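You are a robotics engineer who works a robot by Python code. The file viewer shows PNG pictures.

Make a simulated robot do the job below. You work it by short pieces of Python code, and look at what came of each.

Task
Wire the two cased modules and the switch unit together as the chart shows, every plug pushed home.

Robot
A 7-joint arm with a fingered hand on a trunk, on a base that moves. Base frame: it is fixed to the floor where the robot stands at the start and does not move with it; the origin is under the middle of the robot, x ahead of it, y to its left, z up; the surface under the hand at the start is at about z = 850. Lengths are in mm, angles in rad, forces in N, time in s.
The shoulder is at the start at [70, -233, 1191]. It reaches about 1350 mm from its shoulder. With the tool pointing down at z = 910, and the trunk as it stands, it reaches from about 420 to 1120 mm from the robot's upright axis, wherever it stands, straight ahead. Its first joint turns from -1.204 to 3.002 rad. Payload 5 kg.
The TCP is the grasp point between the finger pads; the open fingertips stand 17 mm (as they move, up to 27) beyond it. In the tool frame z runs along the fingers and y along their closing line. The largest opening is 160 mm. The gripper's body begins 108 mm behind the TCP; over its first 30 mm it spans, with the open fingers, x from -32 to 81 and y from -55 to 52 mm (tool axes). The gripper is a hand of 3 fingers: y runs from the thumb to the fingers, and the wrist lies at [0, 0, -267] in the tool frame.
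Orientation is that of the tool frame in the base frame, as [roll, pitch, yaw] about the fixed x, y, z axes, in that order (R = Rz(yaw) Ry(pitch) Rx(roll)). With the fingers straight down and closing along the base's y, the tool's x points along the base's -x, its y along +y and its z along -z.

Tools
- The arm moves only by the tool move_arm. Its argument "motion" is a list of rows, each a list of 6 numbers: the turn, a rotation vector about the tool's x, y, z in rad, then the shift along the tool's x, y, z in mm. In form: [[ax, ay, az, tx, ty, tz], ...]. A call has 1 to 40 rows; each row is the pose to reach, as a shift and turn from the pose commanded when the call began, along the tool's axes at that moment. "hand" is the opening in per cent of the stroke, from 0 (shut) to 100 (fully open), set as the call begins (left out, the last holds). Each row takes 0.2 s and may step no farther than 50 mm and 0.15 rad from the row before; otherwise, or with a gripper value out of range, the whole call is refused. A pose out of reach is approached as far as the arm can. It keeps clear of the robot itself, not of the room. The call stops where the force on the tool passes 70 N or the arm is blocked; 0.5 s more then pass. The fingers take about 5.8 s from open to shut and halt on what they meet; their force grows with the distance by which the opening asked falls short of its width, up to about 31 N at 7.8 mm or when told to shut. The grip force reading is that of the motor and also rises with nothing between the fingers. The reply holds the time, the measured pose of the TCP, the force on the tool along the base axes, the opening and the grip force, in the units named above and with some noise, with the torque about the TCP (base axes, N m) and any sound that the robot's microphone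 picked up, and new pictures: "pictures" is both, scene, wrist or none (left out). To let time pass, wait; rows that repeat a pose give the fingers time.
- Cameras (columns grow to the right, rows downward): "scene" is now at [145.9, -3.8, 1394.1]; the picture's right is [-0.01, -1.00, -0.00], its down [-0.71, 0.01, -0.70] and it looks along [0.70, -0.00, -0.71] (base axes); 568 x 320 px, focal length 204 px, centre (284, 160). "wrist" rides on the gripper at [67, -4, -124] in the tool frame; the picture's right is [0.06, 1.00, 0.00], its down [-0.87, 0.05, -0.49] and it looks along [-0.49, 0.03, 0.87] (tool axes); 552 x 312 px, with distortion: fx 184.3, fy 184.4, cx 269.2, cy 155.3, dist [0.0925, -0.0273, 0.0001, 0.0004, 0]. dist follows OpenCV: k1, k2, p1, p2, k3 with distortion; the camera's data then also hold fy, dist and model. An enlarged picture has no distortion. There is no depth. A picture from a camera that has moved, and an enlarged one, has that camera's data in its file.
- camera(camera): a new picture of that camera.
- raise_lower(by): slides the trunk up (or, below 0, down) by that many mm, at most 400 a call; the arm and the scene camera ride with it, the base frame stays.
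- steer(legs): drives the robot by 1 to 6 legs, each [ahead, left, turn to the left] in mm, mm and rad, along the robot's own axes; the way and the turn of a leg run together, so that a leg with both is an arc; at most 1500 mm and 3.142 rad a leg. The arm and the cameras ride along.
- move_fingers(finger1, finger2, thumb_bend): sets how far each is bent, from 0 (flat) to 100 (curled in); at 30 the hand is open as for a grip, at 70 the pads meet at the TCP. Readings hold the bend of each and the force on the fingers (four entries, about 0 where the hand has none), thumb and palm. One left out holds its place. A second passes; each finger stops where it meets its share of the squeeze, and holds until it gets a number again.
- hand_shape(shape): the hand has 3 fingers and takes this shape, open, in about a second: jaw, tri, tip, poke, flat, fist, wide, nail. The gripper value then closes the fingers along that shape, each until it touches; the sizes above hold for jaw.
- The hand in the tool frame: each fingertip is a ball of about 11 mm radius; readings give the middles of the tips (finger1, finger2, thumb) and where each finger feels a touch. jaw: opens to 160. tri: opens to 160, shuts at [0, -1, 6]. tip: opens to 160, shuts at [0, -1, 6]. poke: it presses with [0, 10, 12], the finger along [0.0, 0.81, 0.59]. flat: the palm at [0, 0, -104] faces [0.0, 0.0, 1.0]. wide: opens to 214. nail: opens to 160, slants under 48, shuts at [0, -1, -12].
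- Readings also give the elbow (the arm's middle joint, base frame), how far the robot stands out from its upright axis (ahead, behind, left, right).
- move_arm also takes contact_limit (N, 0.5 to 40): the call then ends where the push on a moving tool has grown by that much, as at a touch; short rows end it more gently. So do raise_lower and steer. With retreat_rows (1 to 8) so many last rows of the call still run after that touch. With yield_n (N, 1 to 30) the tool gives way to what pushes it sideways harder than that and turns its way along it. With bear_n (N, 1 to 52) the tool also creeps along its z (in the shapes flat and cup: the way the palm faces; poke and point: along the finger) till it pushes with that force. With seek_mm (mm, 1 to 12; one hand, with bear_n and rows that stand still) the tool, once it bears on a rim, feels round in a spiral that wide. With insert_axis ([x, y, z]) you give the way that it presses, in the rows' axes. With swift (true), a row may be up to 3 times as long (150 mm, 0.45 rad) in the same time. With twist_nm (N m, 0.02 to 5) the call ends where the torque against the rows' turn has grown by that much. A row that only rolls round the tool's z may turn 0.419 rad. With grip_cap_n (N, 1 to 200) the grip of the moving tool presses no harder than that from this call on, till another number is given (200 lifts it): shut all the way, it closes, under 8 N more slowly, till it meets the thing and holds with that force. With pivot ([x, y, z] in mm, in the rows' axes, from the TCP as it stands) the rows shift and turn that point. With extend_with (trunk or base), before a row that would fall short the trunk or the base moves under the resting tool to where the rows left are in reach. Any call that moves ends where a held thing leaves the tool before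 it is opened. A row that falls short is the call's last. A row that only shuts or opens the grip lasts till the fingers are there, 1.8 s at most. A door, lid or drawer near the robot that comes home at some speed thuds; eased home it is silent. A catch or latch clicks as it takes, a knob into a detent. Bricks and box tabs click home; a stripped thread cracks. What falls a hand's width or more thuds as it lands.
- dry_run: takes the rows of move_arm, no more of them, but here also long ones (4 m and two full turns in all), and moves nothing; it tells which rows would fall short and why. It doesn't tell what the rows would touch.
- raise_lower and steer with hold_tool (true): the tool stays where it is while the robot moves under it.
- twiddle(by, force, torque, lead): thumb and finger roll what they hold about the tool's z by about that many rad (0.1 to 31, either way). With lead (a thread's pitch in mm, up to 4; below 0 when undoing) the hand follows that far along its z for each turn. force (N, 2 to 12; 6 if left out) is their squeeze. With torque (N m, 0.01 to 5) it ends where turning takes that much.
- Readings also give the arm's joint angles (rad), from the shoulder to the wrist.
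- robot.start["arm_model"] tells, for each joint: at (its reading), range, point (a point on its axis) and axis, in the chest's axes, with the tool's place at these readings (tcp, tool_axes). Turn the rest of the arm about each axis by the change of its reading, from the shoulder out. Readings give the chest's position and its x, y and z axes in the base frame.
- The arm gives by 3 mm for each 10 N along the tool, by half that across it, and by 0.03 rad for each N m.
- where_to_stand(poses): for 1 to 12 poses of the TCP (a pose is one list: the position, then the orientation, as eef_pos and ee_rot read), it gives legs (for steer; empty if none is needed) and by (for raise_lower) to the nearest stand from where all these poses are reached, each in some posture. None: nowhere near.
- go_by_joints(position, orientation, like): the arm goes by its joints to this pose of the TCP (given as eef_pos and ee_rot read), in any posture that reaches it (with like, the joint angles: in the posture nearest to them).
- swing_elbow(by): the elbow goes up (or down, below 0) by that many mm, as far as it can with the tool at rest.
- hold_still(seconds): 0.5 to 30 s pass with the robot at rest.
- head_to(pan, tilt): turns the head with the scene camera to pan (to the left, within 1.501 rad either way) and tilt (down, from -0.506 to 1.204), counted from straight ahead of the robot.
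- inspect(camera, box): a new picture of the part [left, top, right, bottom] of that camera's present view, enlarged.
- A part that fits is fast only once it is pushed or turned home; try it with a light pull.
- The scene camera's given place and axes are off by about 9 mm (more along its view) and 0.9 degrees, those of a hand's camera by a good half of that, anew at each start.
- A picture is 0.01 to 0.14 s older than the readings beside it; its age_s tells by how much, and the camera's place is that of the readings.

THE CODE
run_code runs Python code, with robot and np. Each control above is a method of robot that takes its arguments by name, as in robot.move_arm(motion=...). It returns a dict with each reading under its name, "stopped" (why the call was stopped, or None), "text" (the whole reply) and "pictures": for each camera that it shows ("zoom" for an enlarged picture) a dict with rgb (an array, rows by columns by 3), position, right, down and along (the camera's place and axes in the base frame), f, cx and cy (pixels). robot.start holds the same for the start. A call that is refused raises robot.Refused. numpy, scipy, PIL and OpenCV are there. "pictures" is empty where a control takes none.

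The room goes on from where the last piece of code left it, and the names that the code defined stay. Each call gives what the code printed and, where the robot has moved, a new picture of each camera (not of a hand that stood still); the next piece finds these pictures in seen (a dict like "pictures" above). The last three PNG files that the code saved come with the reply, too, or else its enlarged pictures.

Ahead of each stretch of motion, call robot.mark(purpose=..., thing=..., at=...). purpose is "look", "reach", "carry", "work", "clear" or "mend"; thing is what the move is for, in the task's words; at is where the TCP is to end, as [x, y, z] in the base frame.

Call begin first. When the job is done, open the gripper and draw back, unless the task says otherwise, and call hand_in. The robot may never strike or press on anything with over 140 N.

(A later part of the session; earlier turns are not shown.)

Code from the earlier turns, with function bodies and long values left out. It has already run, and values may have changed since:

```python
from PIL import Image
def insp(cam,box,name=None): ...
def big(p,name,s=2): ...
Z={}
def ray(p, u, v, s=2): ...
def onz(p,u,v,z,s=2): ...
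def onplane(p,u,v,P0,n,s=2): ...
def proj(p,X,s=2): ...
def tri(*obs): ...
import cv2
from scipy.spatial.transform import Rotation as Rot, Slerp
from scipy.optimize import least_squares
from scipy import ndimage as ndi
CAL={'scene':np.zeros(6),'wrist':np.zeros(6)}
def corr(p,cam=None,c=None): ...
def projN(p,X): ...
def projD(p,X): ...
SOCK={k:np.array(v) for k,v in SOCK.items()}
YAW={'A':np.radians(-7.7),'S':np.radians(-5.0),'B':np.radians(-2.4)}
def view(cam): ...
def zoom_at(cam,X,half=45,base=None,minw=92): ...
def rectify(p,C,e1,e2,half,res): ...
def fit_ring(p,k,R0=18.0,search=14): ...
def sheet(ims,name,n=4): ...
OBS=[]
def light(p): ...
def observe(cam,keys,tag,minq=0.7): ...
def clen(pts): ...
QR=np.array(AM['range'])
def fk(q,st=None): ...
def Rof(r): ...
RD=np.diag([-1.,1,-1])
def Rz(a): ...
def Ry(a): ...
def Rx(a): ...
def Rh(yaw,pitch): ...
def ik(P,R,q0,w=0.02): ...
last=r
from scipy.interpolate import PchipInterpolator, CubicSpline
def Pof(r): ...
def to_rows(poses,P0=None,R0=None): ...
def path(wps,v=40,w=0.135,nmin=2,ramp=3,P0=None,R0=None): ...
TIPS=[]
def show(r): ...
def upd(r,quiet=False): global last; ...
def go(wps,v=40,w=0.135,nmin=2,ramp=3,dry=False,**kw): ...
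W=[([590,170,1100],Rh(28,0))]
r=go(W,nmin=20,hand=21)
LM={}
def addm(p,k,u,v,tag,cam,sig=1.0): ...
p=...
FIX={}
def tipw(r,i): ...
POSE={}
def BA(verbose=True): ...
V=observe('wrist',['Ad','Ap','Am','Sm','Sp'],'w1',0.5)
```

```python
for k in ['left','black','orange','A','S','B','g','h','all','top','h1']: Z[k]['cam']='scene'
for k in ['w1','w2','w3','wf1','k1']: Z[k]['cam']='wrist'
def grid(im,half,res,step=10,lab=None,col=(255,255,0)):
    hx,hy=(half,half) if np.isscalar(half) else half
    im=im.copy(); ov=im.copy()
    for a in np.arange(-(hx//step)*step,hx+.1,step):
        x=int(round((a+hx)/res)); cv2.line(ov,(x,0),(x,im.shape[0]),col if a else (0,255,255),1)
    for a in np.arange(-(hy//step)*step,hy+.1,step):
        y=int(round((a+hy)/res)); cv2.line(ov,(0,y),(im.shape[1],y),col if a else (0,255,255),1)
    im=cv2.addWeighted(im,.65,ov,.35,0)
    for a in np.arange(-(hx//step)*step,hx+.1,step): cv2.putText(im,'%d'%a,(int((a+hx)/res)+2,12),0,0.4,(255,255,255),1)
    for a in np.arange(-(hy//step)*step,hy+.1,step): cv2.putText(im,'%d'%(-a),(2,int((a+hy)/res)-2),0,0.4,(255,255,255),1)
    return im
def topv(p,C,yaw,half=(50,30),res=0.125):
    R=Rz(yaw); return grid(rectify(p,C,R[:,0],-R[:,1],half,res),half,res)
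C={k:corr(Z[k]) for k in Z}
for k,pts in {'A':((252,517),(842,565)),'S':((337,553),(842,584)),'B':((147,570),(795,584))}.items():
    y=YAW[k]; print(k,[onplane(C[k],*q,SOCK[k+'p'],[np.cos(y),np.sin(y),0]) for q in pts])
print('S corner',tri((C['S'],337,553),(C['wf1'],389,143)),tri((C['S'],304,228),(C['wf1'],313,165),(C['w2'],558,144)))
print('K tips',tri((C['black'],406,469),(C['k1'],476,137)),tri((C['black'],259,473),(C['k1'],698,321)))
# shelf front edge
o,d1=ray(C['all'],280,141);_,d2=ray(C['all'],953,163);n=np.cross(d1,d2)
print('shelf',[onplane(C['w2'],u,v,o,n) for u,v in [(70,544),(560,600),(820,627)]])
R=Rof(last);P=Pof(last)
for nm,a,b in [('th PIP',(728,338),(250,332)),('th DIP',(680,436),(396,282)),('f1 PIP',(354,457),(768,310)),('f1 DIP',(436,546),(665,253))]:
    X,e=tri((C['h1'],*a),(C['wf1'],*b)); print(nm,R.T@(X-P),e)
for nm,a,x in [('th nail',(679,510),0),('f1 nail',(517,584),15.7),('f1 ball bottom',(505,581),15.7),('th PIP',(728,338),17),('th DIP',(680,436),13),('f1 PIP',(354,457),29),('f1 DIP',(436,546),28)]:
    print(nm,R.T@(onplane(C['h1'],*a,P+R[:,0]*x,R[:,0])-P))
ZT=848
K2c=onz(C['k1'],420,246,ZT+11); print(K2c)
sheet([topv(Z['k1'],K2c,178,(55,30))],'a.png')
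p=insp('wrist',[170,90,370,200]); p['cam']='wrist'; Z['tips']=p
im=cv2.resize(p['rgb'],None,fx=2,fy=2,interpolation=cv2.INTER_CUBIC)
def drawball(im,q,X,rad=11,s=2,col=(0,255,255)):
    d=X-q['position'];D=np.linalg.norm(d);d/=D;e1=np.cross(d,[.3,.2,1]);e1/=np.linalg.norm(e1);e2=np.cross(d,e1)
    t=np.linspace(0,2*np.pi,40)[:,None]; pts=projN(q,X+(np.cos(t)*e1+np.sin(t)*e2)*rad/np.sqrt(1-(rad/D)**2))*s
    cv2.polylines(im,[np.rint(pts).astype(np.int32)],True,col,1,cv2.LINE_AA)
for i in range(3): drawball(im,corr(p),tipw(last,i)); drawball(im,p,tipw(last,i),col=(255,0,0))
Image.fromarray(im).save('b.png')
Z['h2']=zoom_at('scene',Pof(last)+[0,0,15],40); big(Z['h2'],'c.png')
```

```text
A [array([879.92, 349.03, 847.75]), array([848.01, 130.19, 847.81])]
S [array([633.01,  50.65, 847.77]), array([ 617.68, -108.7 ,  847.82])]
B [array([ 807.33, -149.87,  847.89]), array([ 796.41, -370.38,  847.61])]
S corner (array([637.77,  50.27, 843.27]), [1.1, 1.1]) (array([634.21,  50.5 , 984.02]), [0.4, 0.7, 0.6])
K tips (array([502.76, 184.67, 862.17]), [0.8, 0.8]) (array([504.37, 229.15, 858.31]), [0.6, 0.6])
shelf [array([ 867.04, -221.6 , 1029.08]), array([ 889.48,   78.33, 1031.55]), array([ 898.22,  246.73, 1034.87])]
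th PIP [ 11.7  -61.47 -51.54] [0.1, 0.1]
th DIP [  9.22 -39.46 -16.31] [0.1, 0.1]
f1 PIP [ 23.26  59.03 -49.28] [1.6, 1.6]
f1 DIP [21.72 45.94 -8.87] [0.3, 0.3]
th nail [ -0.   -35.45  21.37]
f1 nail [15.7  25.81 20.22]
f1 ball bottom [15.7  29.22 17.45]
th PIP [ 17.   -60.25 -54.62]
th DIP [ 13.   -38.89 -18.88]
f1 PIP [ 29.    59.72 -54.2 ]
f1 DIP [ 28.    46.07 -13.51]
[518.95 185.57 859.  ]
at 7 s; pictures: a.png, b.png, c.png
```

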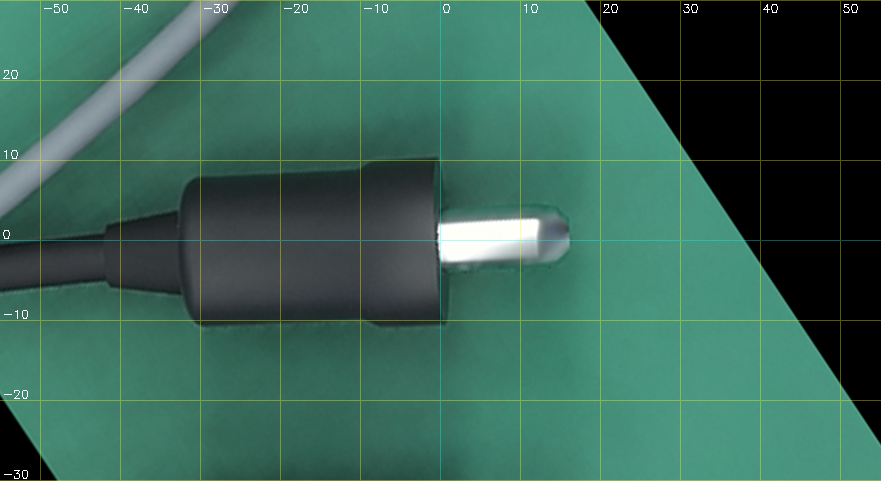

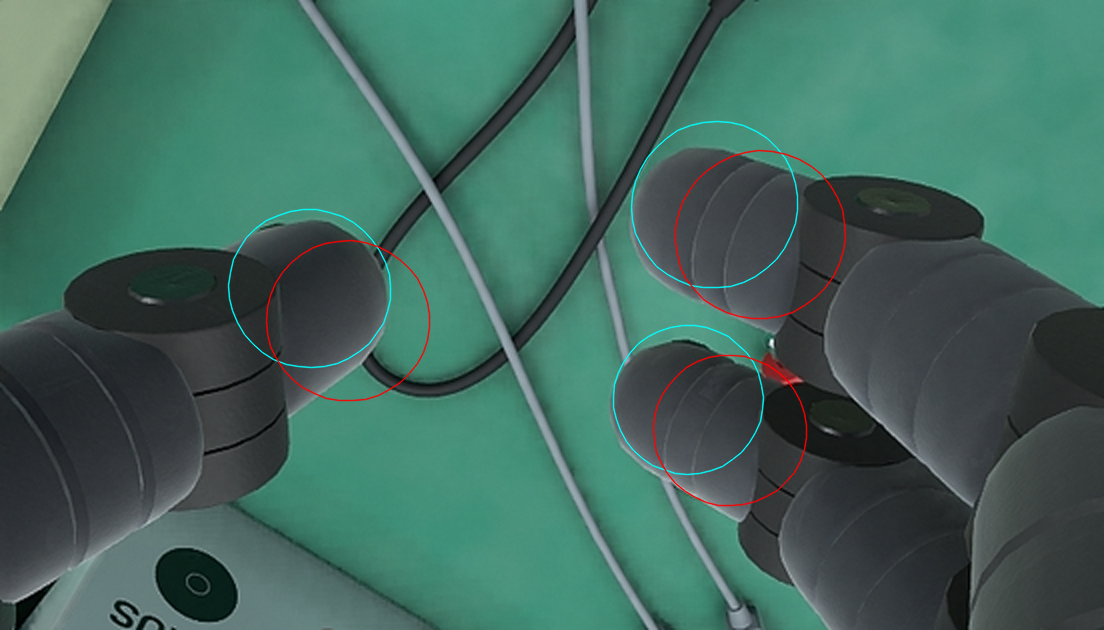

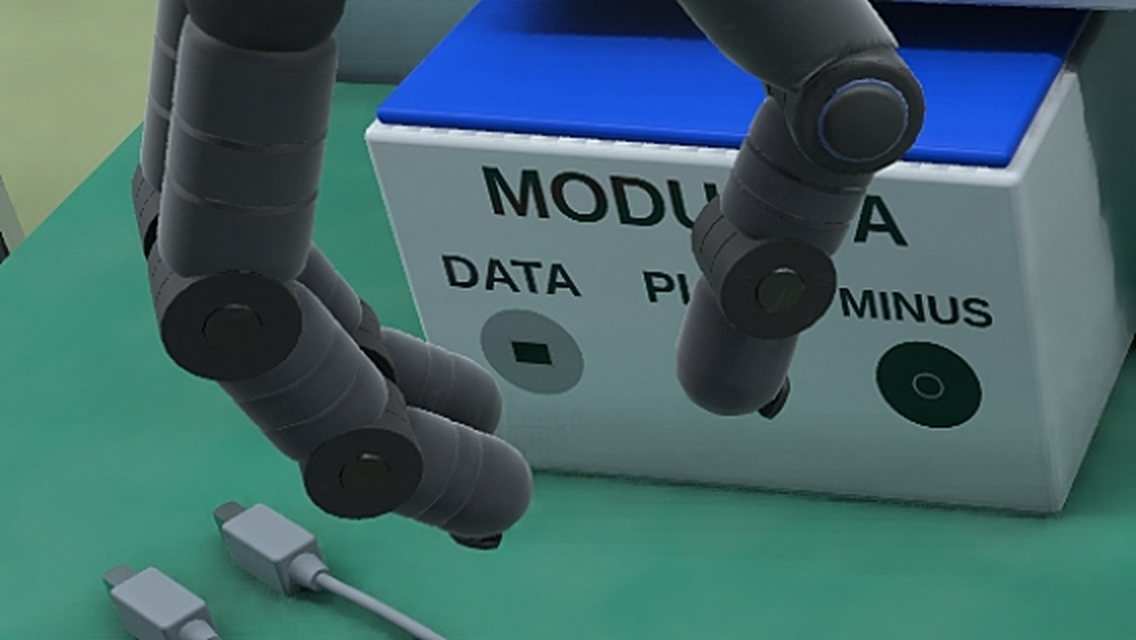

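```python
def tipn(r,i):
    t=np.array(r['fingertips'][i],float); t[0]=[15,-15,0][i]; return Pof(r)+Rof(r)@t
FIX['f1_0']=tipn(robot.start,0);FIX['f1_1']=tipn(last,0);FIX['f2_1']=tipn(last,1);FIX['th_1']=tipn(last,2)
for k,u,v in [('th_1',308,299),('f1_1',712,230),('f2_1',686,415)]: addm(Z['tips'],k,u,v,'w1','wrist',2.0)
BA(False)
C={k:corr(Z[k]) for k in Z}
print([onplane(C['S'],*q,SOCK['Sp'],[np.cos(YAW['S']),np.sin(YAW['S']),0]) for q in ((337,553),(842,584))])
PSI=21.8
def Rgrip(yaw,pitch,psi=PSI): return Rz(yaw)@Ry(-pitch)@Rz(psi)@RD
PINCH=np.array([-7.5,-0.5,5.3])
ZT=SOCK['Sp'][2]-51.3
for nm,a,b in [('R1',(572,457),(470,432)),('R2',(464,557),(372,492))]:
    t=onz(C['left'],*a,ZT+9.5); e=onz(C['left'],*b,ZT+9.5); y=np.degrees(np.arctan2(*(t-e)[1::-1])); print(nm,t,e,y)
    for dz in (0,150,300):
        st=dict(last); st['chest position']=np.array(last['chest position'])+[0,0,dz]
        R=Rgrip(y,18); Pp=t-Rz(y)[:,0]*36-R@PINCH
        for q7 in (2.8,-2.8):
            q0=np.array(last['joint angles']); q0[6]=q7
            q,er,an=ik(Pp-[0,0,dz],R,q0); print('  ',dz,q,'%.1f %.3f'%(er,an))
```

```text
cost 23.1 n 39 yaw {'A': np.float64(-8.21), 'S': np.float64(-5.33), 'B': np.float64(-2.74)}
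scene [0.41 0.03 0.27] [  5.17 -11.99  14.69] sd [0.19 0.2  0.11] [1.95 1.92 1.37]
wrist [-0.49 -0.08 -0.37] [ 6.    1.2  -2.81] sd [0.17 0.18 0.16] [0.69 0.63 1.21]
Ad [871.08 310.13 901.06] [2.3  1.55 1.71]
Ap [860.98 240.13 901.1 ] [2.16 1.37 1.71]
Am [850.89 170.17 901.15] [2.07 1.23 1.72]
Sm [627.58  11.41 901.22] [1.11 0.57 1.67]
Sp [620.11 -68.71 901.  ] [1.24 0.72 1.71]
Bp [ 803.31 -189.4   901.08] [1.91 1.38 1.71]
Bm [ 799.92 -260.04  901.12] [2.01 1.58 1.72]
Bd [ 796.54 -330.7   901.18] [2.16 1.81 1.75]
[array([631.23,  50.46, 849.51]), array([ 616.4 , -108.41,  849.31])]
R1 [653.89 320.98 859.2 ] [666.18 360.25 859.2 ] -107.38190469670143
   0 [ 1.86 -0.4  -1.93  1.16 -1.47  0.5   2.98] 19.0 0.093
   0 [ 2.06 -0.4  -2.14  1.35 -1.06  0.68 -3.  ] 29.2 0.158
   150 [ 1.59 -0.4  -1.93  1.07 -1.47  0.24  2.95] 20.6 0.101
   150 [ 1.81 -0.4  -2.17  1.31 -1.08  0.46 -3.  ] 35.3 0.183
   300 [ 1.3  -0.4  -1.86  0.88 -1.47 -0.06  2.82] 24.8 0.121
   300 [ 1.59 -0.4  -2.26  1.22 -1.01  0.29 -3.  ] 47.2 0.232
R2 [609.83 342.56 859.2 ] [638.81 383.8  859.2 ] -125.09038811742705
   0 [ 1.83 -0.4  -1.95  1.05 -1.47  0.66  3.  ] 37.1 0.228
   0 [ 1.84 -0.4  -1.89  1.16 -1.47  0.55 -2.98] 18.0 0.086
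   150 [ 1.54 -0.4  -1.9   0.95 -1.47  0.36  3.  ] 31.5 0.208
   150 [ 1.57 -0.4  -1.89  1.08 -1.47  0.29 -3.  ] 20.4 0.095
   300 [ 1.26 -0.4  -1.8   0.82 -1.47 -0.02  3.  ] 22.7 0.152
   300 [ 1.38 -0.4  -1.98  1.   -1.35  0.14 -3.  ] 31.4 0.134
at 7 s; pictures: none, as the robot has not moved
```

```python
def pose_plug(F,yaw,pitch,s=20,up=3,psi=PSI):
    R=Rgrip(yaw,pitch,psi); return np.array(F,float)-Rz(yaw)[:,0]*s+[0,0,up]-R@PINCH,R
KP={'R1+':([658.7,336.3,859],252.6),'R1-':([658.7,336.3,859],-107.4),'R2':([619,355.6,859],235),'K1':([520,229,859],180),'O2':([515,-412,859],168),'G2':([825,400,859],53),'Ad':(SOCK['Ad'],-8),'Sm':(SOCK['Sm']-[40,0,0],-5),'Sp':(SOCK['Sp']-[40,0,0],-5),'Bp':(SOCK['Bp'],-3),'Bd':(SOCK['Bd'],-3),'hi1':([620,340,1370],150),'hi2':([560,0,1370],30)}
def ikm(P,R,q7):
    mid=QR.mean(1); hw=(QR[:,1]-QR[:,0])/2
    q0=np.array([2.0,0.2,-1.9,1.8,-1.1,0.4,np.clip(q7,-2.9,2.9)])
    def f(q):
        p,Rq,_=fk(q); return np.r_[(p-P)/10,Rot.from_matrix(R.T@Rq).as_rotvec()*30,0.3*((q-mid)/hw)**6]
    s=least_squares(f,q0,bounds=(QR[:,0],QR[:,1])); m=hw-abs(s.x-mid)
    return s.x,m.min(),m.argmin()+1,np.linalg.norm(s.fun[:6])
for sh in ([0,0,0],[0,150,0],[0,200,0],[0,200,100],[0,250,0],[0,250,100]):
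    out=[]
    for k,(F,y) in KP.items():
        P,R=pose_plug(F,y,18); q,m,j,e=ikm(P-sh,R,1.6-np.radians(y+22)); out.append('%s %.2f/j%d%s'%(k,m,j,'!' if e>.1 else ''))
    print(sh,'  '.join(out))
poses=[]
for k,(F,y) in KP.items():
    if k=='R1-': continue
    P,R=pose_plug(F,y,18); poses.append([float(x) for x in np.r_[P,Rot.from_matrix(R).as_euler('xyz')]])
print(robot.where_to_stand(poses=poses)['text'])
```

```text
[0, 0, 0] R1+ 0.00/j2!  R1- 0.00/j2!  R2 0.00/j5!  K1 0.36/j2  O2 0.12/j5  G2 0.25/j2  Ad 0.14/j2  Sm 0.16/j4  Sp 0.06/j4  Bp 0.31/j5  Bd 0.28/j5  hi1 0.21/j2  hi2 0.23/j5
[0, 150, 0] R1+ 0.00/j7  R1- 0.00/j5!  R2 0.11/j2  K1 0.40/j5  O2 0.00/j3  G2 0.44/j5  Ad 0.33/j5  Sm 0.03/j4  Sp 0.00/j4!  Bp 0.28/j5  Bd 0.25/j5  hi1 0.33/j1  hi2 0.12/j1
[0, 200, 0] R1+ 0.00/j7  R1- 0.00/j5!  R2 0.19/j2  K1 0.39/j5  O2 0.00/j5!  G2 0.44/j5  Ad 0.34/j5  Sm 0.01/j4  Sp 0.00/j4!  Bp 0.27/j5  Bd 0.24/j5  hi1 0.32/j1  hi2 0.07/j1
[0, 200, 100] R1+ 0.00/j7  R1- 0.00/j5!  R2 0.18/j2  K1 0.37/j5  O2 0.05/j5  G2 0.44/j5  Ad 0.34/j5  Sm 0.05/j4  Sp 0.03/j4  Bp 0.32/j5  Bd 0.32/j5  hi1 0.38/j5  hi2 0.15/j5
[0, 250, 0] R1+ 0.00/j7  R1- 0.00/j5!  R2 0.21/j7  K1 0.37/j5  O2 0.00/j5!  G2 0.44/j5  Ad 0.34/j5  Sm 0.00/j4  Sp 0.00/j4  Bp 0.26/j5  Bd 0.23/j5  hi1 0.29/j1  hi2 0.01/j1
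[0, 250, 100] R1+ 0.00/j7  R1- 0.00/j5!  R2 0.20/j7  K1 0.36/j5  O2 0.02/j7  G2 0.44/j5  Ad 0.34/j5  Sm 0.04/j4  Sp 0.04/j4  Bp 0.32/j5  Bd 0.32/j5  hi1 0.35/j5  hi2 0.10/j5
legs: [[-150.0, 300.0, 0.0]]
by: 0.0
at 7 s; pictures: scene, wrist
```

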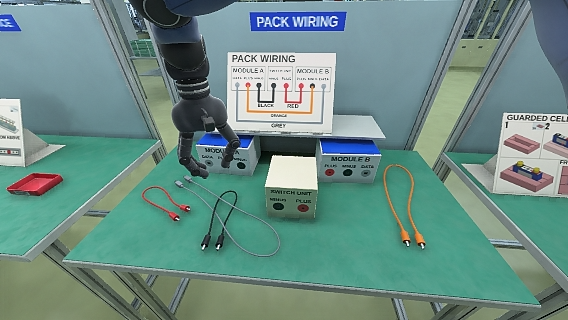

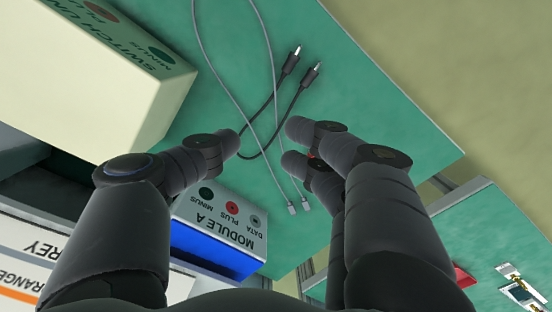

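```python
KP.pop('R1-'); KP['hi0']=([620,356,1300],225)
for sh in ([-80,200,0],[-100,240,0],[-120,280,0],[-150,300,0],[-80,240,60]):
    out=[]
    for k,(F,y) in KP.items():
        P,R=pose_plug(F,y,17); q,m,j,e=ikm(P-sh,R,1.6-np.radians(y+22)); out.append('%s %.2f/j%d%s'%(k,m,j,'!' if e>.1 else ''))
    print(sh,'  '.join(out))
print(onz(C['w2'],242,403,985),onz(C['w2'],501,439,985))
print('table front',[onz(corr(dict(seen['scene'],cam='scene')),u,v,850,1) for u,v in [(63,263),(540,303)]])
```

```text
[-80, 200, 0] R1+ 0.00/j3!  R2 0.09/j7  K1 0.36/j5  O2 0.01/j3  G2 0.42/j5  Ad 0.32/j5  Sm 0.20/j4  Sp 0.18/j4  Bp 0.29/j5  Bd 0.27/j5  hi1 0.13/j3  hi2 0.13/j1  hi0 0.00/j3!
[-100, 240, 0] R1+ 0.00/j3!  R2 0.07/j7  K1 0.34/j5  O2 0.00/j3!  G2 0.42/j5  Ad 0.32/j5  Sm 0.24/j4  Sp 0.23/j4  Bp 0.29/j5  Bd 0.27/j5  hi1 0.05/j3  hi2 0.12/j1  hi0 0.00/j3!
[-120, 280, 0] R1+ 0.00/j3!  R2 0.03/j7  K1 0.32/j5  O2 0.00/j7!  G2 0.42/j5  Ad 0.32/j5  Sm 0.26/j5  Sp 0.23/j5  Bp 0.29/j5  Bd 0.28/j5  hi1 0.00/j3!  hi2 0.11/j5  hi0 0.00/j3!
[-150, 300, 0] R1+ 0.00/j3!  R2 0.00/j7  K1 0.31/j5  O2 0.00/j7!  G2 0.41/j5  Ad 0.32/j5  Sm 0.27/j5  Sp 0.24/j5  Bp 0.30/j5  Bd 0.29/j5  hi1 0.00/j3!  hi2 0.11/j5  hi0 0.00/j3!
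[-80, 240, 60] R1+ 0.00/j3!  R2 0.09/j7  K1 0.35/j5  O2 0.00/j7  G2 0.43/j5  Ad 0.33/j5  Sm 0.21/j4  Sp 0.20/j4  Bp 0.31/j5  Bd 0.31/j5  hi1 0.24/j3  hi2 0.14/j5  hi0 0.00/j3!
[ 785.96 -123.39  985.  ] [799.9   35.19 985.  ]
table front [array([472.65, 611.57, 850.  ]), array([ 367.84, -614.68,  850.  ])]
at 7 s; pictures: none, as the robot has not moved
```

```python
KP.pop('R1+'); KP['O1']=([524,-372,859],168)
for sh in ([0,0,0],[-30,150,0],[-40,180,0],[-30,180,80],[-30,180,150],[0,180,200]):
    out=[]
    for k,(F,y) in KP.items():
        P,R=pose_plug(F,y,0 if k[:2]=='hi' else 14); q,m,j,e=ikm(P-sh,R,1.6-np.radians(y+22)); out.append('%s %.2f/j%d%s'%(k,m,j,'!' if e>.1 else ''))
    print(sh,'  '.join(out))
```

```text
[0, 0, 0] R2 0.00/j2!  K1 0.36/j2  O2 0.13/j5  G2 0.20/j2  Ad 0.14/j2  Sm 0.19/j4  Sp 0.10/j4  Bp 0.30/j5  Bd 0.27/j5  hi1 0.07/j2  hi2 0.13/j1  hi0 0.04/j2  O1 0.16/j5
[-30, 150, 0] R2 0.14/j2  K1 0.39/j5  O2 0.03/j5  G2 0.41/j5  Ad 0.33/j5  Sm 0.13/j4  Sp 0.09/j4  Bp 0.27/j5  Bd 0.24/j5  hi1 0.26/j1  hi2 0.04/j1  hi0 0.26/j2  O1 0.06/j5
[-40, 180, 0] R2 0.18/j2  K1 0.38/j5  O2 0.02/j5  G2 0.41/j5  Ad 0.33/j5  Sm 0.14/j4  Sp 0.11/j4  Bp 0.27/j5  Bd 0.24/j5  hi1 0.26/j1  hi2 0.03/j1  hi0 0.28/j1  O1 0.05/j5
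[-30, 180, 80] R2 0.18/j2  K1 0.38/j5  O2 0.07/j5  G2 0.41/j5  Ad 0.33/j5  Sm 0.14/j4  Sp 0.12/j4  Bp 0.30/j5  Bd 0.29/j5  hi1 0.31/j5  hi2 0.14/j1  hi0 0.35/j2  O1 0.10/j5
[-30, 180, 150] R2 0.16/j7  K1 0.37/j5  O2 0.14/j5  G2 0.42/j5  Ad 0.33/j5  Sm 0.19/j4  Sp 0.16/j4  Bp 0.33/j5  Bd 0.34/j5  hi1 0.34/j5  hi2 0.19/j5  hi0 0.38/j2  O1 0.16/j5
[0, 180, 200] R2 0.18/j2  K1 0.37/j5  O2 0.17/j5  G2 0.42/j5  Ad 0.34/j5  Sm 0.17/j4  Sp 0.15/j4  Bp 0.36/j5  Bd 0.37/j5  hi1 0.37/j5  hi2 0.21/j5  hi0 0.40/j2  O1 0.19/j5
at 7 s; pictures: none, as the robot has not moved
```

```python
robot.mark(purpose='reach',thing='red lead, first plug',at=[632,378,868])
r=upd(robot.steer(legs=[[-30,170,0]])); print(r['robot x, y, heading'],r['chest axes'])
V=observe('scene',SOCK,'s3'); V+=observe('wrist',['Ad','Ap','Am','Sm','Sp'],'w3'); sheet(V,'a.png',5)
```

```text
t 8.5 P [559.0, 340.0, 1099.6] ypr [27.82 -0.11 -0.09] F [-0.2, -0.8, 0.5] T [0.02, -0.04, 0.0] stop None
   gap 33.5 gf 0.0 bend [62.0, 62.0, 62.0] ff [0.0, 0.1, 0.0, 0.0, 0.0, 0.1] tips [[15.0, 28.1, 6.1], [-15.3, 28.4, 6.0], [-0.2, -28.0, 5.0]]
   q [2.332, 0.086, -1.864, 1.874, -1.117, 0.649, 1.34] chest [-25.6, 168.0, 1189.9] {}
[-31.6, 172.8, -0.0] [[1.0, -0.002, -0.0044], [0.002, 1.0, 0.003], [0.0044, -0.003, 1.0]]
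s3 scene Ad q 0.97 R 18.20 [-0.31 -2.12  0.84]
s3 scene Ap q 0.99 R 18.26 [-0.29 -2.02  0.8 ]
s3 scene Am q 1.00 R 18.29 [-0.26 -1.82  0.67]
s3 scene Sm q 1.00 R 18.31 [-0.14 -1.54  0.84]
s3 scene Sp q 1.00 R 18.27 [-0.16 -1.69  0.77]
s3 scene Bp q 0.86 R 18.30 [-0.08 -1.69  0.49]
s3 scene Bm q 1.00 R 18.35 [-0.08 -1.71  0.47]
s3 scene Bd q 1.00 R 18.24 [-0.08 -1.63  0.39]
w3 wrist Ad q 1.00 R 18.20 [-0.28 -1.94  2.07]
w3 wrist Ap q 0.23 R 17.38 [ 2.11 14.63 -5.79]
w3 wrist Am q 0.32 R 18.81 [ -1.82 -12.64   2.44]
w3 wrist Sm q 0.52 R 17.08 [-0.05 -0.5  -0.03]
at 8 s; pictures: scene, wrist, a.png
```

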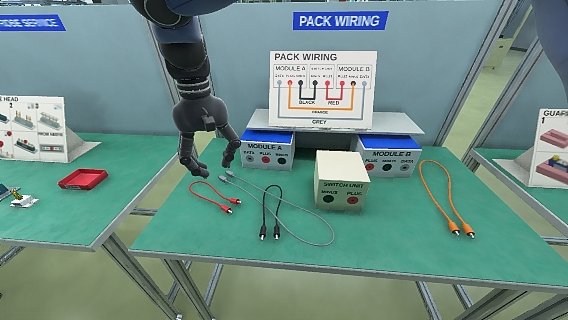

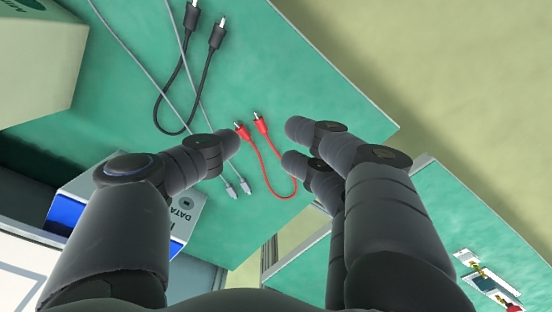

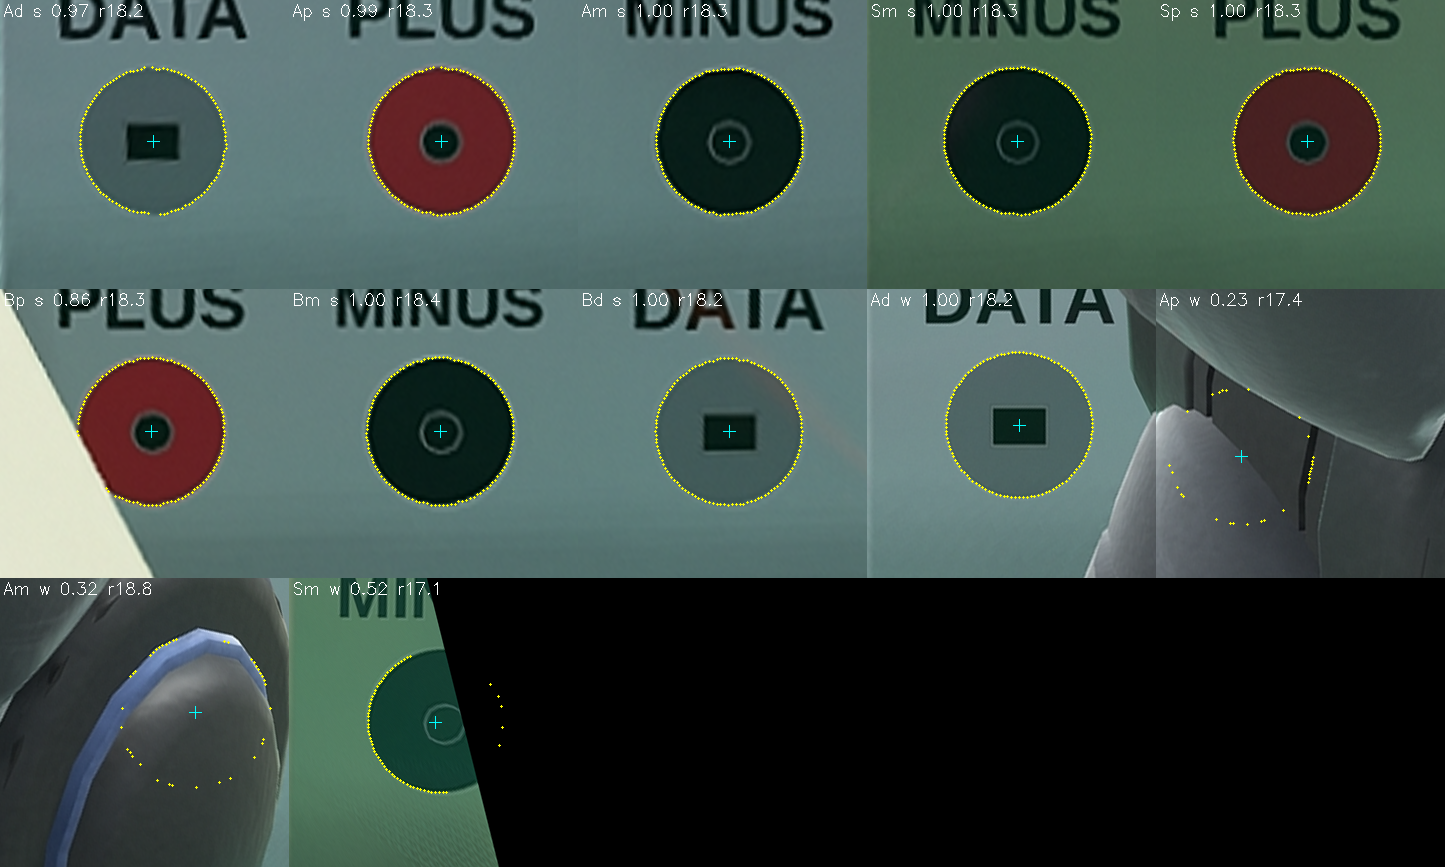

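```python
BA(False)
C={k:corr(Z[k]) for k in Z}
ZT=np.mean([onplane(C['S'],*q,SOCK['Sp'],[np.cos(YAW['S']),np.sin(YAW['S']),0])[2] for q in ((337,553),(842,584))]); print('ZT',ZT)
from scipy.spatial import ConvexHull
def lathe(prof,n=40):
    t=np.linspace(0,2*np.pi,n,endpoint=False)
    return np.array([[a,r*np.cos(u),r*np.sin(u)] for a,r in prof for u in t])
ROUND=[lathe([(16,2.2),(14,4),(0,4)]),lathe([(0,10.45),(-8,10.45),(-10,9.3)]),lathe([(-10,9.25),(-30,9.25),(-31.4,8.6),(-32,7.3)]),lathe([(-32,5.2),(-42,3.8)])]
def Rplug(e): return Rz(e[0])@Ry(-e[1])@Rx(e[2] if len(e)>2 else 0)   # yaw, nose-up pitch, roll
def outline(model,q,F,R,step=1.0):
    H=[];S=[]
    for M in model:
        uv=projN(q,F+M@R.T); H.append((ConvexHull(uv),uv,M))
    for i,(h,uv,M) in enumerate(H):
        vs=h.vertices
        for a,b in zip(vs,np.roll(vs,-1)):
            n=max(1,int(np.linalg.norm(M[a]-M[b])/step)); d=uv[b]-uv[a]; nn=np.array([d[1],-d[0]])/(np.linalg.norm(d)+1e-9)
            for t in (np.arange(n)+.5)/n: S.append(np.r_[M[a]*(1-t)+M[b]*t,nn,i])
    S=np.array(S); uv=projN(q,F+S[:,:3]@R.T); keep=np.ones(len(S),bool)
    for j,(h,_,_) in enumerate(H):
        ins=((uv+S[:,3:5]*0.7)@h.equations[:,:2].T+h.equations[:,2]).max(1)<0
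        keep&=~(ins&(S[:,5]!=j))
    return S[keep],uv[keep]
def finger_balls(r):
    B=[]
    for i in range(3):
        t=np.array(r['fingertips'][i],float)
        if i<2: ch=[t,t+[0,21,-13],[t[0],min(60,t[1]+38),-48],[t[0],35,-115]]
        else: ch=[t,t+[0,-13,-21],[0,t[1]-36,-51],[0,-35,-115]]
        ch=np.array(ch,float)
        for j,(ra,rb) in enumerate([(11.5,14),(14,16),(16,16)]):
            for u in np.linspace(0,1,7): B.append(np.r_[Pof(r)+Rof(r)@(ch[j]*(1-u)+ch[j+1]*u),ra+(rb-ra)*u])
    return np.array(B)
def hidden(q,X,B):
    d=X-q['position']; D=np.linalg.norm(d,axis=1); d=d/D[:,None]; b=B[:,:3]-q['position']; t=d@b.T
    dist=np.sqrt(np.maximum((b*b).sum(1)[None]-t*t,0)); return ((dist<B[:,3])&(t<D[:,None]+8)).any(1)
def fit_plug(model,pics,F,e,prior,ranges=(3,2,1.2,.7,.5),balls=None,name='a.png'):
    x=np.r_[F,e,np.zeros(3-len(e))].astype(float); Q=[corr(p) for p in pics]
    I=[ndi.gaussian_filter(np.sqrt(p['rgb'].astype(float)),(.8,.8,0)) for p in pics]
    for rg in ranges:
        D=[]
        for q,im in zip(Q,I):
            R=Rplug(x[3:]); S,uv=outline(model,q,x[:3],R); sc=q['f']/((x[:3]-q['position'])@q['along'])
            ok=(uv[:,0]>2)&(uv[:,1]>2)&(uv[:,0]<im.shape[1]-2)&(uv[:,1]<im.shape[0]-2)
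            if balls is not None: ok&=~hidden(q,x[:3]+S[:,:3]@R.T,balls)
            S=S[ok];uv=uv[ok]
            if len(S)==0: D.append((q,S,uv,np.zeros(0))); continue
            m=max(rg*sc,1.5); ts=np.arange(-m,m+.01,.25); pts=uv[:,None]+S[:,None,3:5]*ts[None,:,None]-0.5
            pr=np.stack([ndi.map_coordinates(im[...,c],[pts[...,1],pts[...,0]],order=3,mode='nearest') for c in range(3)],-1)
            g=np.gradient(pr,axis=1)*4; gm=g.mean(-1,keepdims=True); g=np.linalg.norm((g-gm)*2+gm,axis=-1)
            j=g.argmax(1); w=np.minimum(g.max(1)/0.6,1)*((j>0)&(j<len(ts)-1))
            D.append((q,S,uv+S[:,3:5]*ts[j][:,None],w/np.hypot(0.3*sc,0.5)))
        def f(y):
            R=Rplug(y[3:]); out=[]
            for q,S,tg,w in D:
                if len(S): rr=((projN(q,y[:3]+S[:,:3]@R.T)-tg)*S[:,3:5]).sum(1)*w; c=max(1,rg); out.append(0.5*c*np.sign(rr)*np.sqrt(np.log1p((rr/c)**2)))
            return np.concatenate(out+[prior(y)])
        s=least_squares(f,x); x=s.x
    V=[]
    for p,q in zip(pics,Q):
        S,uv=outline(model,q,x[:3],Rplug(x[3:])); c=(uv.min(0)+uv.max(0))/2; h=np.ptp(uv,axis=0).max()*0.95; k=280/h
        im=cv2.warpAffine(p['rgb'],np.array([[k,0,280-k*(c[0]-.5)],[0,k,280-k*(c[1]-.5)]]),(560,560),flags=cv2.INTER_CUBIC)
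        im=(255*(im/255.)**0.75).astype(np.uint8)
        for u in (uv-c)*k+280: cv2.circle(im,(int(round(u[0])),int(round(u[1]))),1,(255,255,0),-1)
        V.append(im)
    if name: sheet(V,name,3)
    if len(ranges): print('plug F',x[:3],'ypr',x[3:],'sd',np.sqrt(np.diag(np.linalg.pinv(s.jac.T@s.jac))))
    return x
def on_table(h=9.5,sz=2.0,sp=3): return lambda y: np.array([(y[2]-ZT-h)/sz,y[4]/sp,y[5]/0.5])
pw=zoom_at('wrist',[627,366,859],50); ps=zoom_at('scene',[627,366,859],50)
x=fit_plug(ROUND,[pw,ps,Z['left']],[619,354,859],[235,0],on_table(),ranges=(5,4,3,2,1.2,.7,.5))
R2=x; R2pw=pw
big(pw,'b.png')
```

```text
cost 30.1 n 48 yaw {'A': np.float64(-8.28), 'S': np.float64(-5.42), 'B': np.float64(-2.83)}
scene [0.4  0.06 0.28] [  4.14 -12.23  16.79] sd [0.16 0.13 0.08] [1.32 1.61 1.06]
wrist [-0.32 -0.03 -0.27] [ 5.98  1.36 -3.56] sd [0.15 0.14 0.11] [0.66 0.6  1.17]
Ad [867.35 307.84 903.98] [1.56 1.01 1.29]
Ap [857.26 238.47 904.01] [1.48 0.93 1.28]
Am [847.17 169.14 904.05] [1.44 0.87 1.3 ]
Sm [625.78  11.84 904.06] [0.89 0.53 1.24]
Sp [618.23 -67.72 903.91] [0.98 0.61 1.27]
Bp [ 799.91 -187.6   903.96] [1.41 1.   1.31]
Bm [ 796.44 -257.63  904.03] [1.46 1.09 1.3 ]
Bd [ 792.98 -327.67  904.13] [1.56 1.2  1.32]
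ZT 851.8204869186466
plug F [615.64 352.49 862.92] ypr [233.04   5.37   0.02] sd [0.21 0.13 0.32 0.25 0.44 0.5 ]
at 8 s; pictures: a.png, b.png
```

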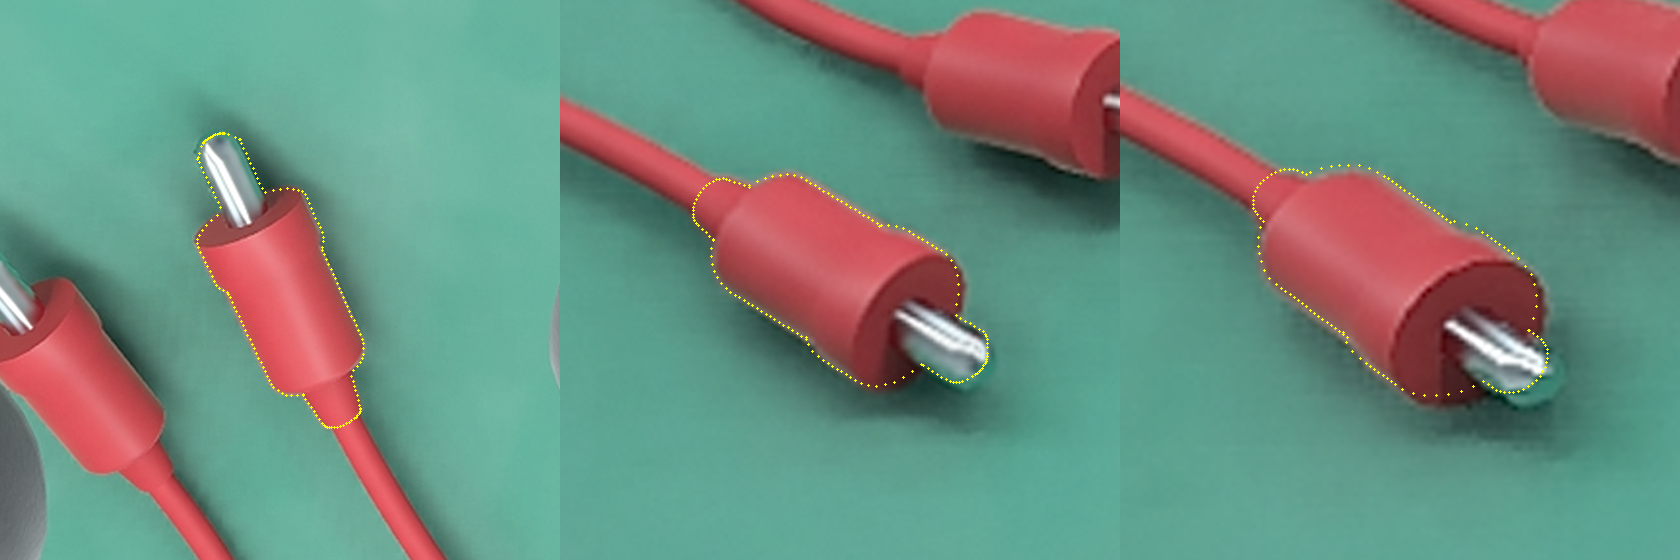

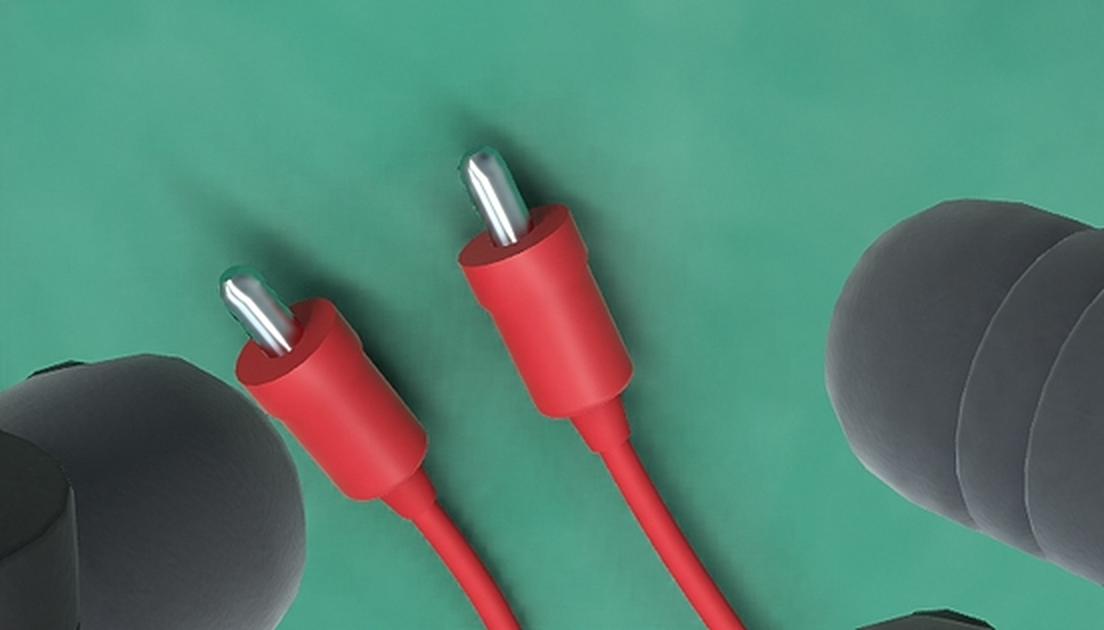

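```python
R2=fit_plug(ROUND,[pw,ps],R2[:3],R2[3:],on_table(11,5,15))
R1=fit_plug(ROUND,[pw,ps],[653,333,864],[251,8],on_table(11,5,15),ranges=(5,4,3,3,2,1.2,.7,.5),name='b.png')
pk=zoom_at('scene',[530,207,861],50)
K1=fit_plug(ROUND,[Z['k1'],pk],[520,228,861],[180,0],on_table(11,5,15),ranges=(5,4,3,3,2,1.2,.7,.5),name=None)
K2=fit_plug(ROUND,[Z['k1'],pk],[518,185,861],[180,0],on_table(11,5,15),ranges=(5,4,3,3,2,1.2,.7,.5),name='c.png')
```

```text
plug F [615.87 352.34 862.62] ypr [233.35   4.81   0.01] sd [0.22 0.14 0.43 0.29 0.65 0.5 ]
plug F [651.11 328.07 867.86] ypr [239.76  16.2   -0.01] sd [0.27 0.16 0.46 0.34 0.57 0.5 ]
plug F [518.09 226.9  861.17] ypr [178.92   6.63  -0.02] sd [0.13 0.13 0.34 0.32 0.77 0.5 ]
plug F [516.3  183.84 862.12] ypr [181.68   8.35  -0.01] sd [0.11 0.11 0.33 0.28 0.69 0.5 ]
at 8 s; pictures: a.png, b.png, c.png
```

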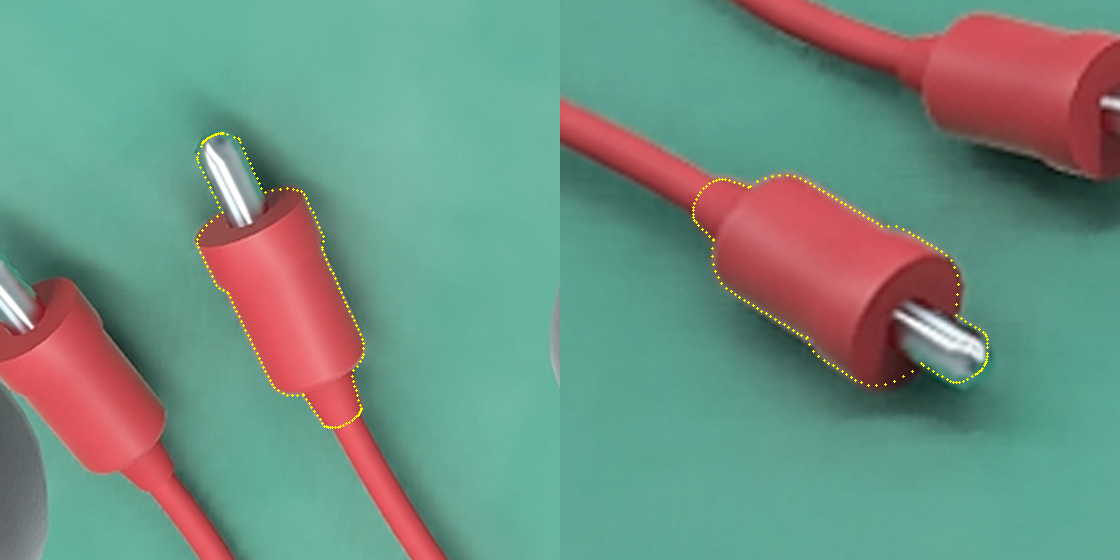

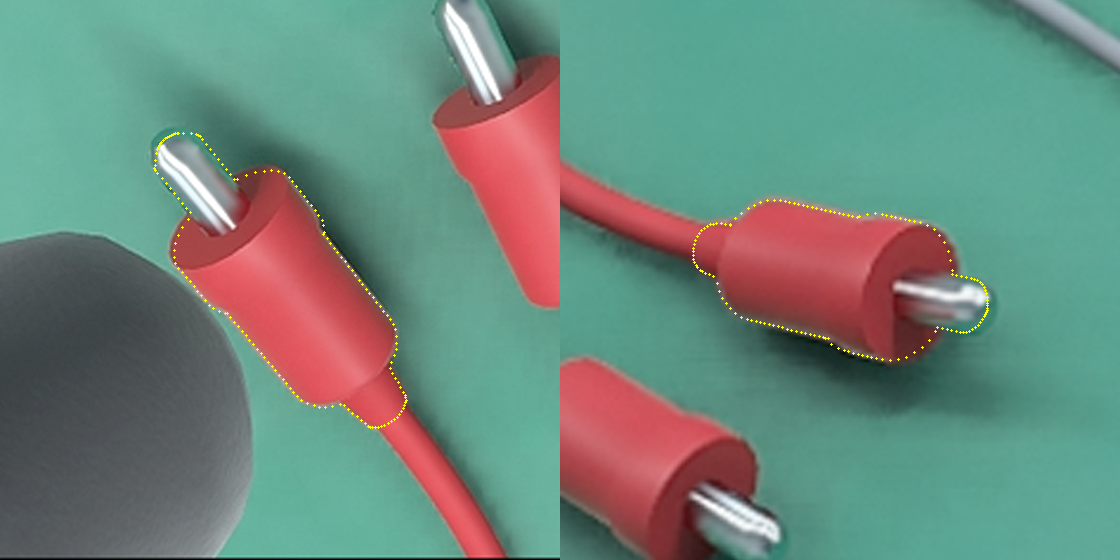

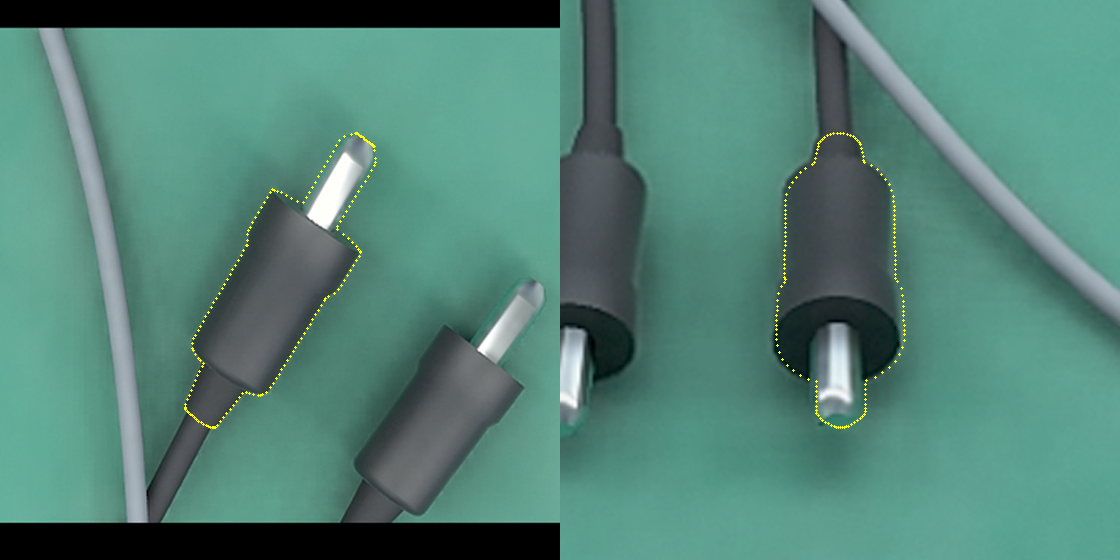

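```python
def grasp_pose(x,rel,s=21,up=2,side=0,psi=PSI,roll=0,pinch=None):
    Rp=Rplug([x[3],x[4],0]); R=Rp@Rx(roll)@Ry(-rel)@Rz(psi)@RD
    return x[:3]-Rp[:,0]*s+Rp[:,2]*up+Rp[:,1]*side-R@(PINCH if pinch is None else pinch),R
for rel in (8,12,16):
  for psi in (16,21.8):
    P,R=grasp_pose(R1,rel,psi=psi)
    for dz in (0,60,130):
        q,m,j,e=ikm(P-[0,0,dz],R,-2.8); print(rel,psi,dz,q,'%.2f j%d %.2f'%(m,j,e))
P,R=grasp_pose(R1,12,psi=20)
W=[([600,350,1050],Rh(140,5)),(P+[0,0,75],R)]
go(W,dry=True); go(W+[(P,R)],dry=True)
```

```text
8 16 0 [ 2.08 -0.37 -2.37  1.34 -1.14  0.91 -2.98] 0.03 j7 0.02
8 16 60 [ 1.97 -0.37 -2.36  1.31 -1.18  0.82 -2.98] 0.02 j7 0.02
8 16 130 [ 1.85 -0.37 -2.36  1.25 -1.2   0.72 -2.99] 0.01 j7 0.02
8 21.8 0 [ 2.13 -0.4  -2.43  1.37 -1.02  0.96 -3.  ] 0.00 j2 0.04
8 21.8 60 [ 2.02 -0.4  -2.43  1.34 -1.04  0.88 -3.  ] 0.00 j7 0.05
8 21.8 130 [ 1.9  -0.4  -2.44  1.3  -1.05  0.79 -3.  ] 0.00 j2 0.26
12 16 0 [ 2.08 -0.4  -2.39  1.32 -1.17  0.95 -3.  ] 0.00 j7 1.07
12 16 60 [ 1.97 -0.4  -2.39  1.28 -1.2   0.87 -3.  ] 0.00 j2 0.98
12 16 130 [ 1.85 -0.4  -2.4   1.23 -1.21  0.78 -3.  ] 0.00 j2 1.10
12 21.8 0 [ 2.12 -0.4  -2.43  1.37 -1.04  0.97 -3.  ] 0.00 j2 1.78
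12 21.8 60 [ 2.02 -0.4  -2.43  1.34 -1.06  0.89 -3.  ] 0.00 j2 1.77
12 21.8 130 [ 1.9  -0.4  -2.44  1.3  -1.08  0.8  -3.  ] 0.00 j2 1.96
16 16 0 [ 2.07 -0.4  -2.39  1.33 -1.19  0.96 -3.  ] 0.00 j2 2.81
16 16 60 [ 1.97 -0.4  -2.39  1.29 -1.22  0.88 -3.  ] 0.00 j2 2.70
16 16 130 [ 1.84 -0.4  -2.4   1.23 -1.24  0.78 -3.  ] 0.00 j2 2.80
16 21.8 0 [ 2.12 -0.4  -2.43  1.38 -1.06  0.98 -3.  ] 0.00 j2 3.51
16 21.8 60 [ 2.01 -0.4  -2.43  1.34 -1.09  0.9  -3.  ] 0.00 j2 3.48
16 21.8 130 [ 1.89 -0.4  -2.44  1.29 -1.11  0.81 -3.  ] 0.00 j2 3.65
33 would fall short: row 27, 30, 31, 32, 33 (row 27: the arm would meet the robot's body; short by 5.0 mm and 0.07 rad; the last pose is in reach with the trunk moved by -250.0 mm; with extend_with the robot looks for a place from which the rows are in reach)
fingertips at the last pose, as now bent (base frame): [[691.0, 360.0, 924.0], [687.0, 333.0, 938.0], [635.0, 359.0, 941.0]]
35 would fall short: row 27, 30, 31, 32, 33, 34, 35 (row 27: the arm would meet the robot's body; short by 8.0 mm and 0.122 rad; the last pose is in reach with the trunk moved by -300.0 mm; with extend_with the robot looks for a place from which the rows are in reach)
fingertips at the last pose, as now bent (base frame): [[691.0, 360.0, 849.0], [687.0, 333.0, 863.0], [635.0, 359.0, 866.0]]
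at 8 s; pictures: scene, wrist
```

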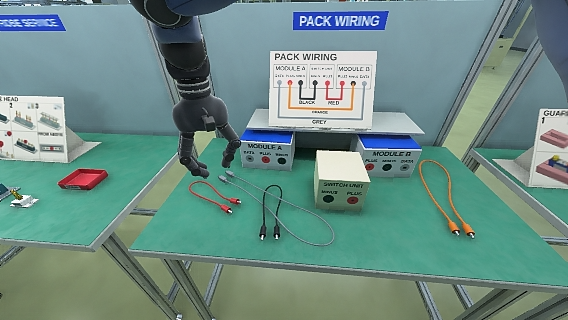

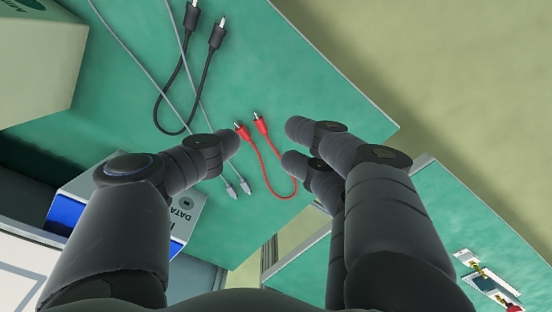

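```python
def grasp_pose(x,rel,var='a',s=21,up=2,side=0,psi=PSI,roll=0):
    Rp=Rplug([x[3],x[4],0]); R=Rp@Rx(roll)@Ry(-rel)@Rz(psi if var=='a' else 180-psi)@RD
    pin=np.array([-7.5 if var=='a' else 7.5,-0.5,5.5])
    return x[:3]-Rp[:,0]*s+Rp[:,2]*up+Rp[:,1]*side-R@pin,R
P,R=grasp_pose(R2,16,'b')
go([(P+[0,0,70],R),(P,R)],dry=True); print(ikm(P,R,1.3))
robot.mark(purpose='reach',thing='red lead, first plug',at=[float(v) for v in P])
r=upd(robot.move_fingers(finger1=63.5,finger2=80,thumb_bend=64.7))
print(r['text'])
Z['h2']=zoom_at('scene',Pof(last)+[0,0,15],40); big(Z['h2'],'c.png')
```

```text
10 every row is in reach
fingertips at the last pose, as now bent (base frame): [[606.0, 389.0, 861.0], [631.0, 404.0, 851.0], [649.0, 350.0, 865.0]]
(array([ 2.02, -0.28, -2.19,  1.4 , -1.24,  0.78,  0.96]), np.float64(0.1173626069421414), np.int64(2), np.float64(0.007525549585661938))
t 9.4 P [557.2, 341.2, 1100.2] ypr [27.82 -0.11 -0.21] F [-0.7, 0.5, 0.7] T [0.01, -0.01, 0.0] stop None
   gap 36.3 gf 0.0 bend [63.0, 80.0, 64.0] ff [0.1, 0.0, 0.0, 0.1, 0.1, 0.1] tips [[15.0, 24.3, 5.6], [-15.0, -7.4, -10.4], [0.1, -24.4, 4.4]]
   q [2.332, 0.086, -1.864, 1.874, -1.117, 0.649, 1.34] chest [-27.1, 167.7, 1188.7] {'mean force': [-0.27, -0.05, 0.15]}
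time_s: 9.4
eef_pos: [557.2, 341.2, 1100.2]
ee_rot: [-3.138, 0.002, -2.656]
force: [-0.7, 0.5, 0.7]
mean force: [-0.27, -0.05, 0.15]
ft_torque: [0.01, -0.01, 0.0]
finger_gap: 36.3
grasp_force: 0.0
shape: fingers
bend: [63.0, 80.0, 64.0]
finger forces: [0.1, 0.0, 0.0, 0.1, 0.1, 0.1]
fingertips: [[15.0, 24.3, 5.6], [-15.0, -7.4, -10.4], [0.1, -24.4, 4.4]]
joint angles: [2.332, 0.086, -1.864, 1.874, -1.117, 0.649, 1.34]
elbow: [451.6, -73.3, 1569.7]
trunk travel left (down, up): [-580.0, 360.0]
robot x, y, heading: [-31.5, 172.4, -0.0]
stands out: [648.0, 280.0, 280.0, 332.0]
chest position: [-27.1, 167.7, 1188.7]
chest axes: [[1.0, -0.0022, -0.004], [0.0022, 1.0, 0.0012], [0.004, -0.0012, 1.0]]
head pan, tilt: [-0.002, 0.621]
at 9 s; pictures: scene, wrist, c.png
```

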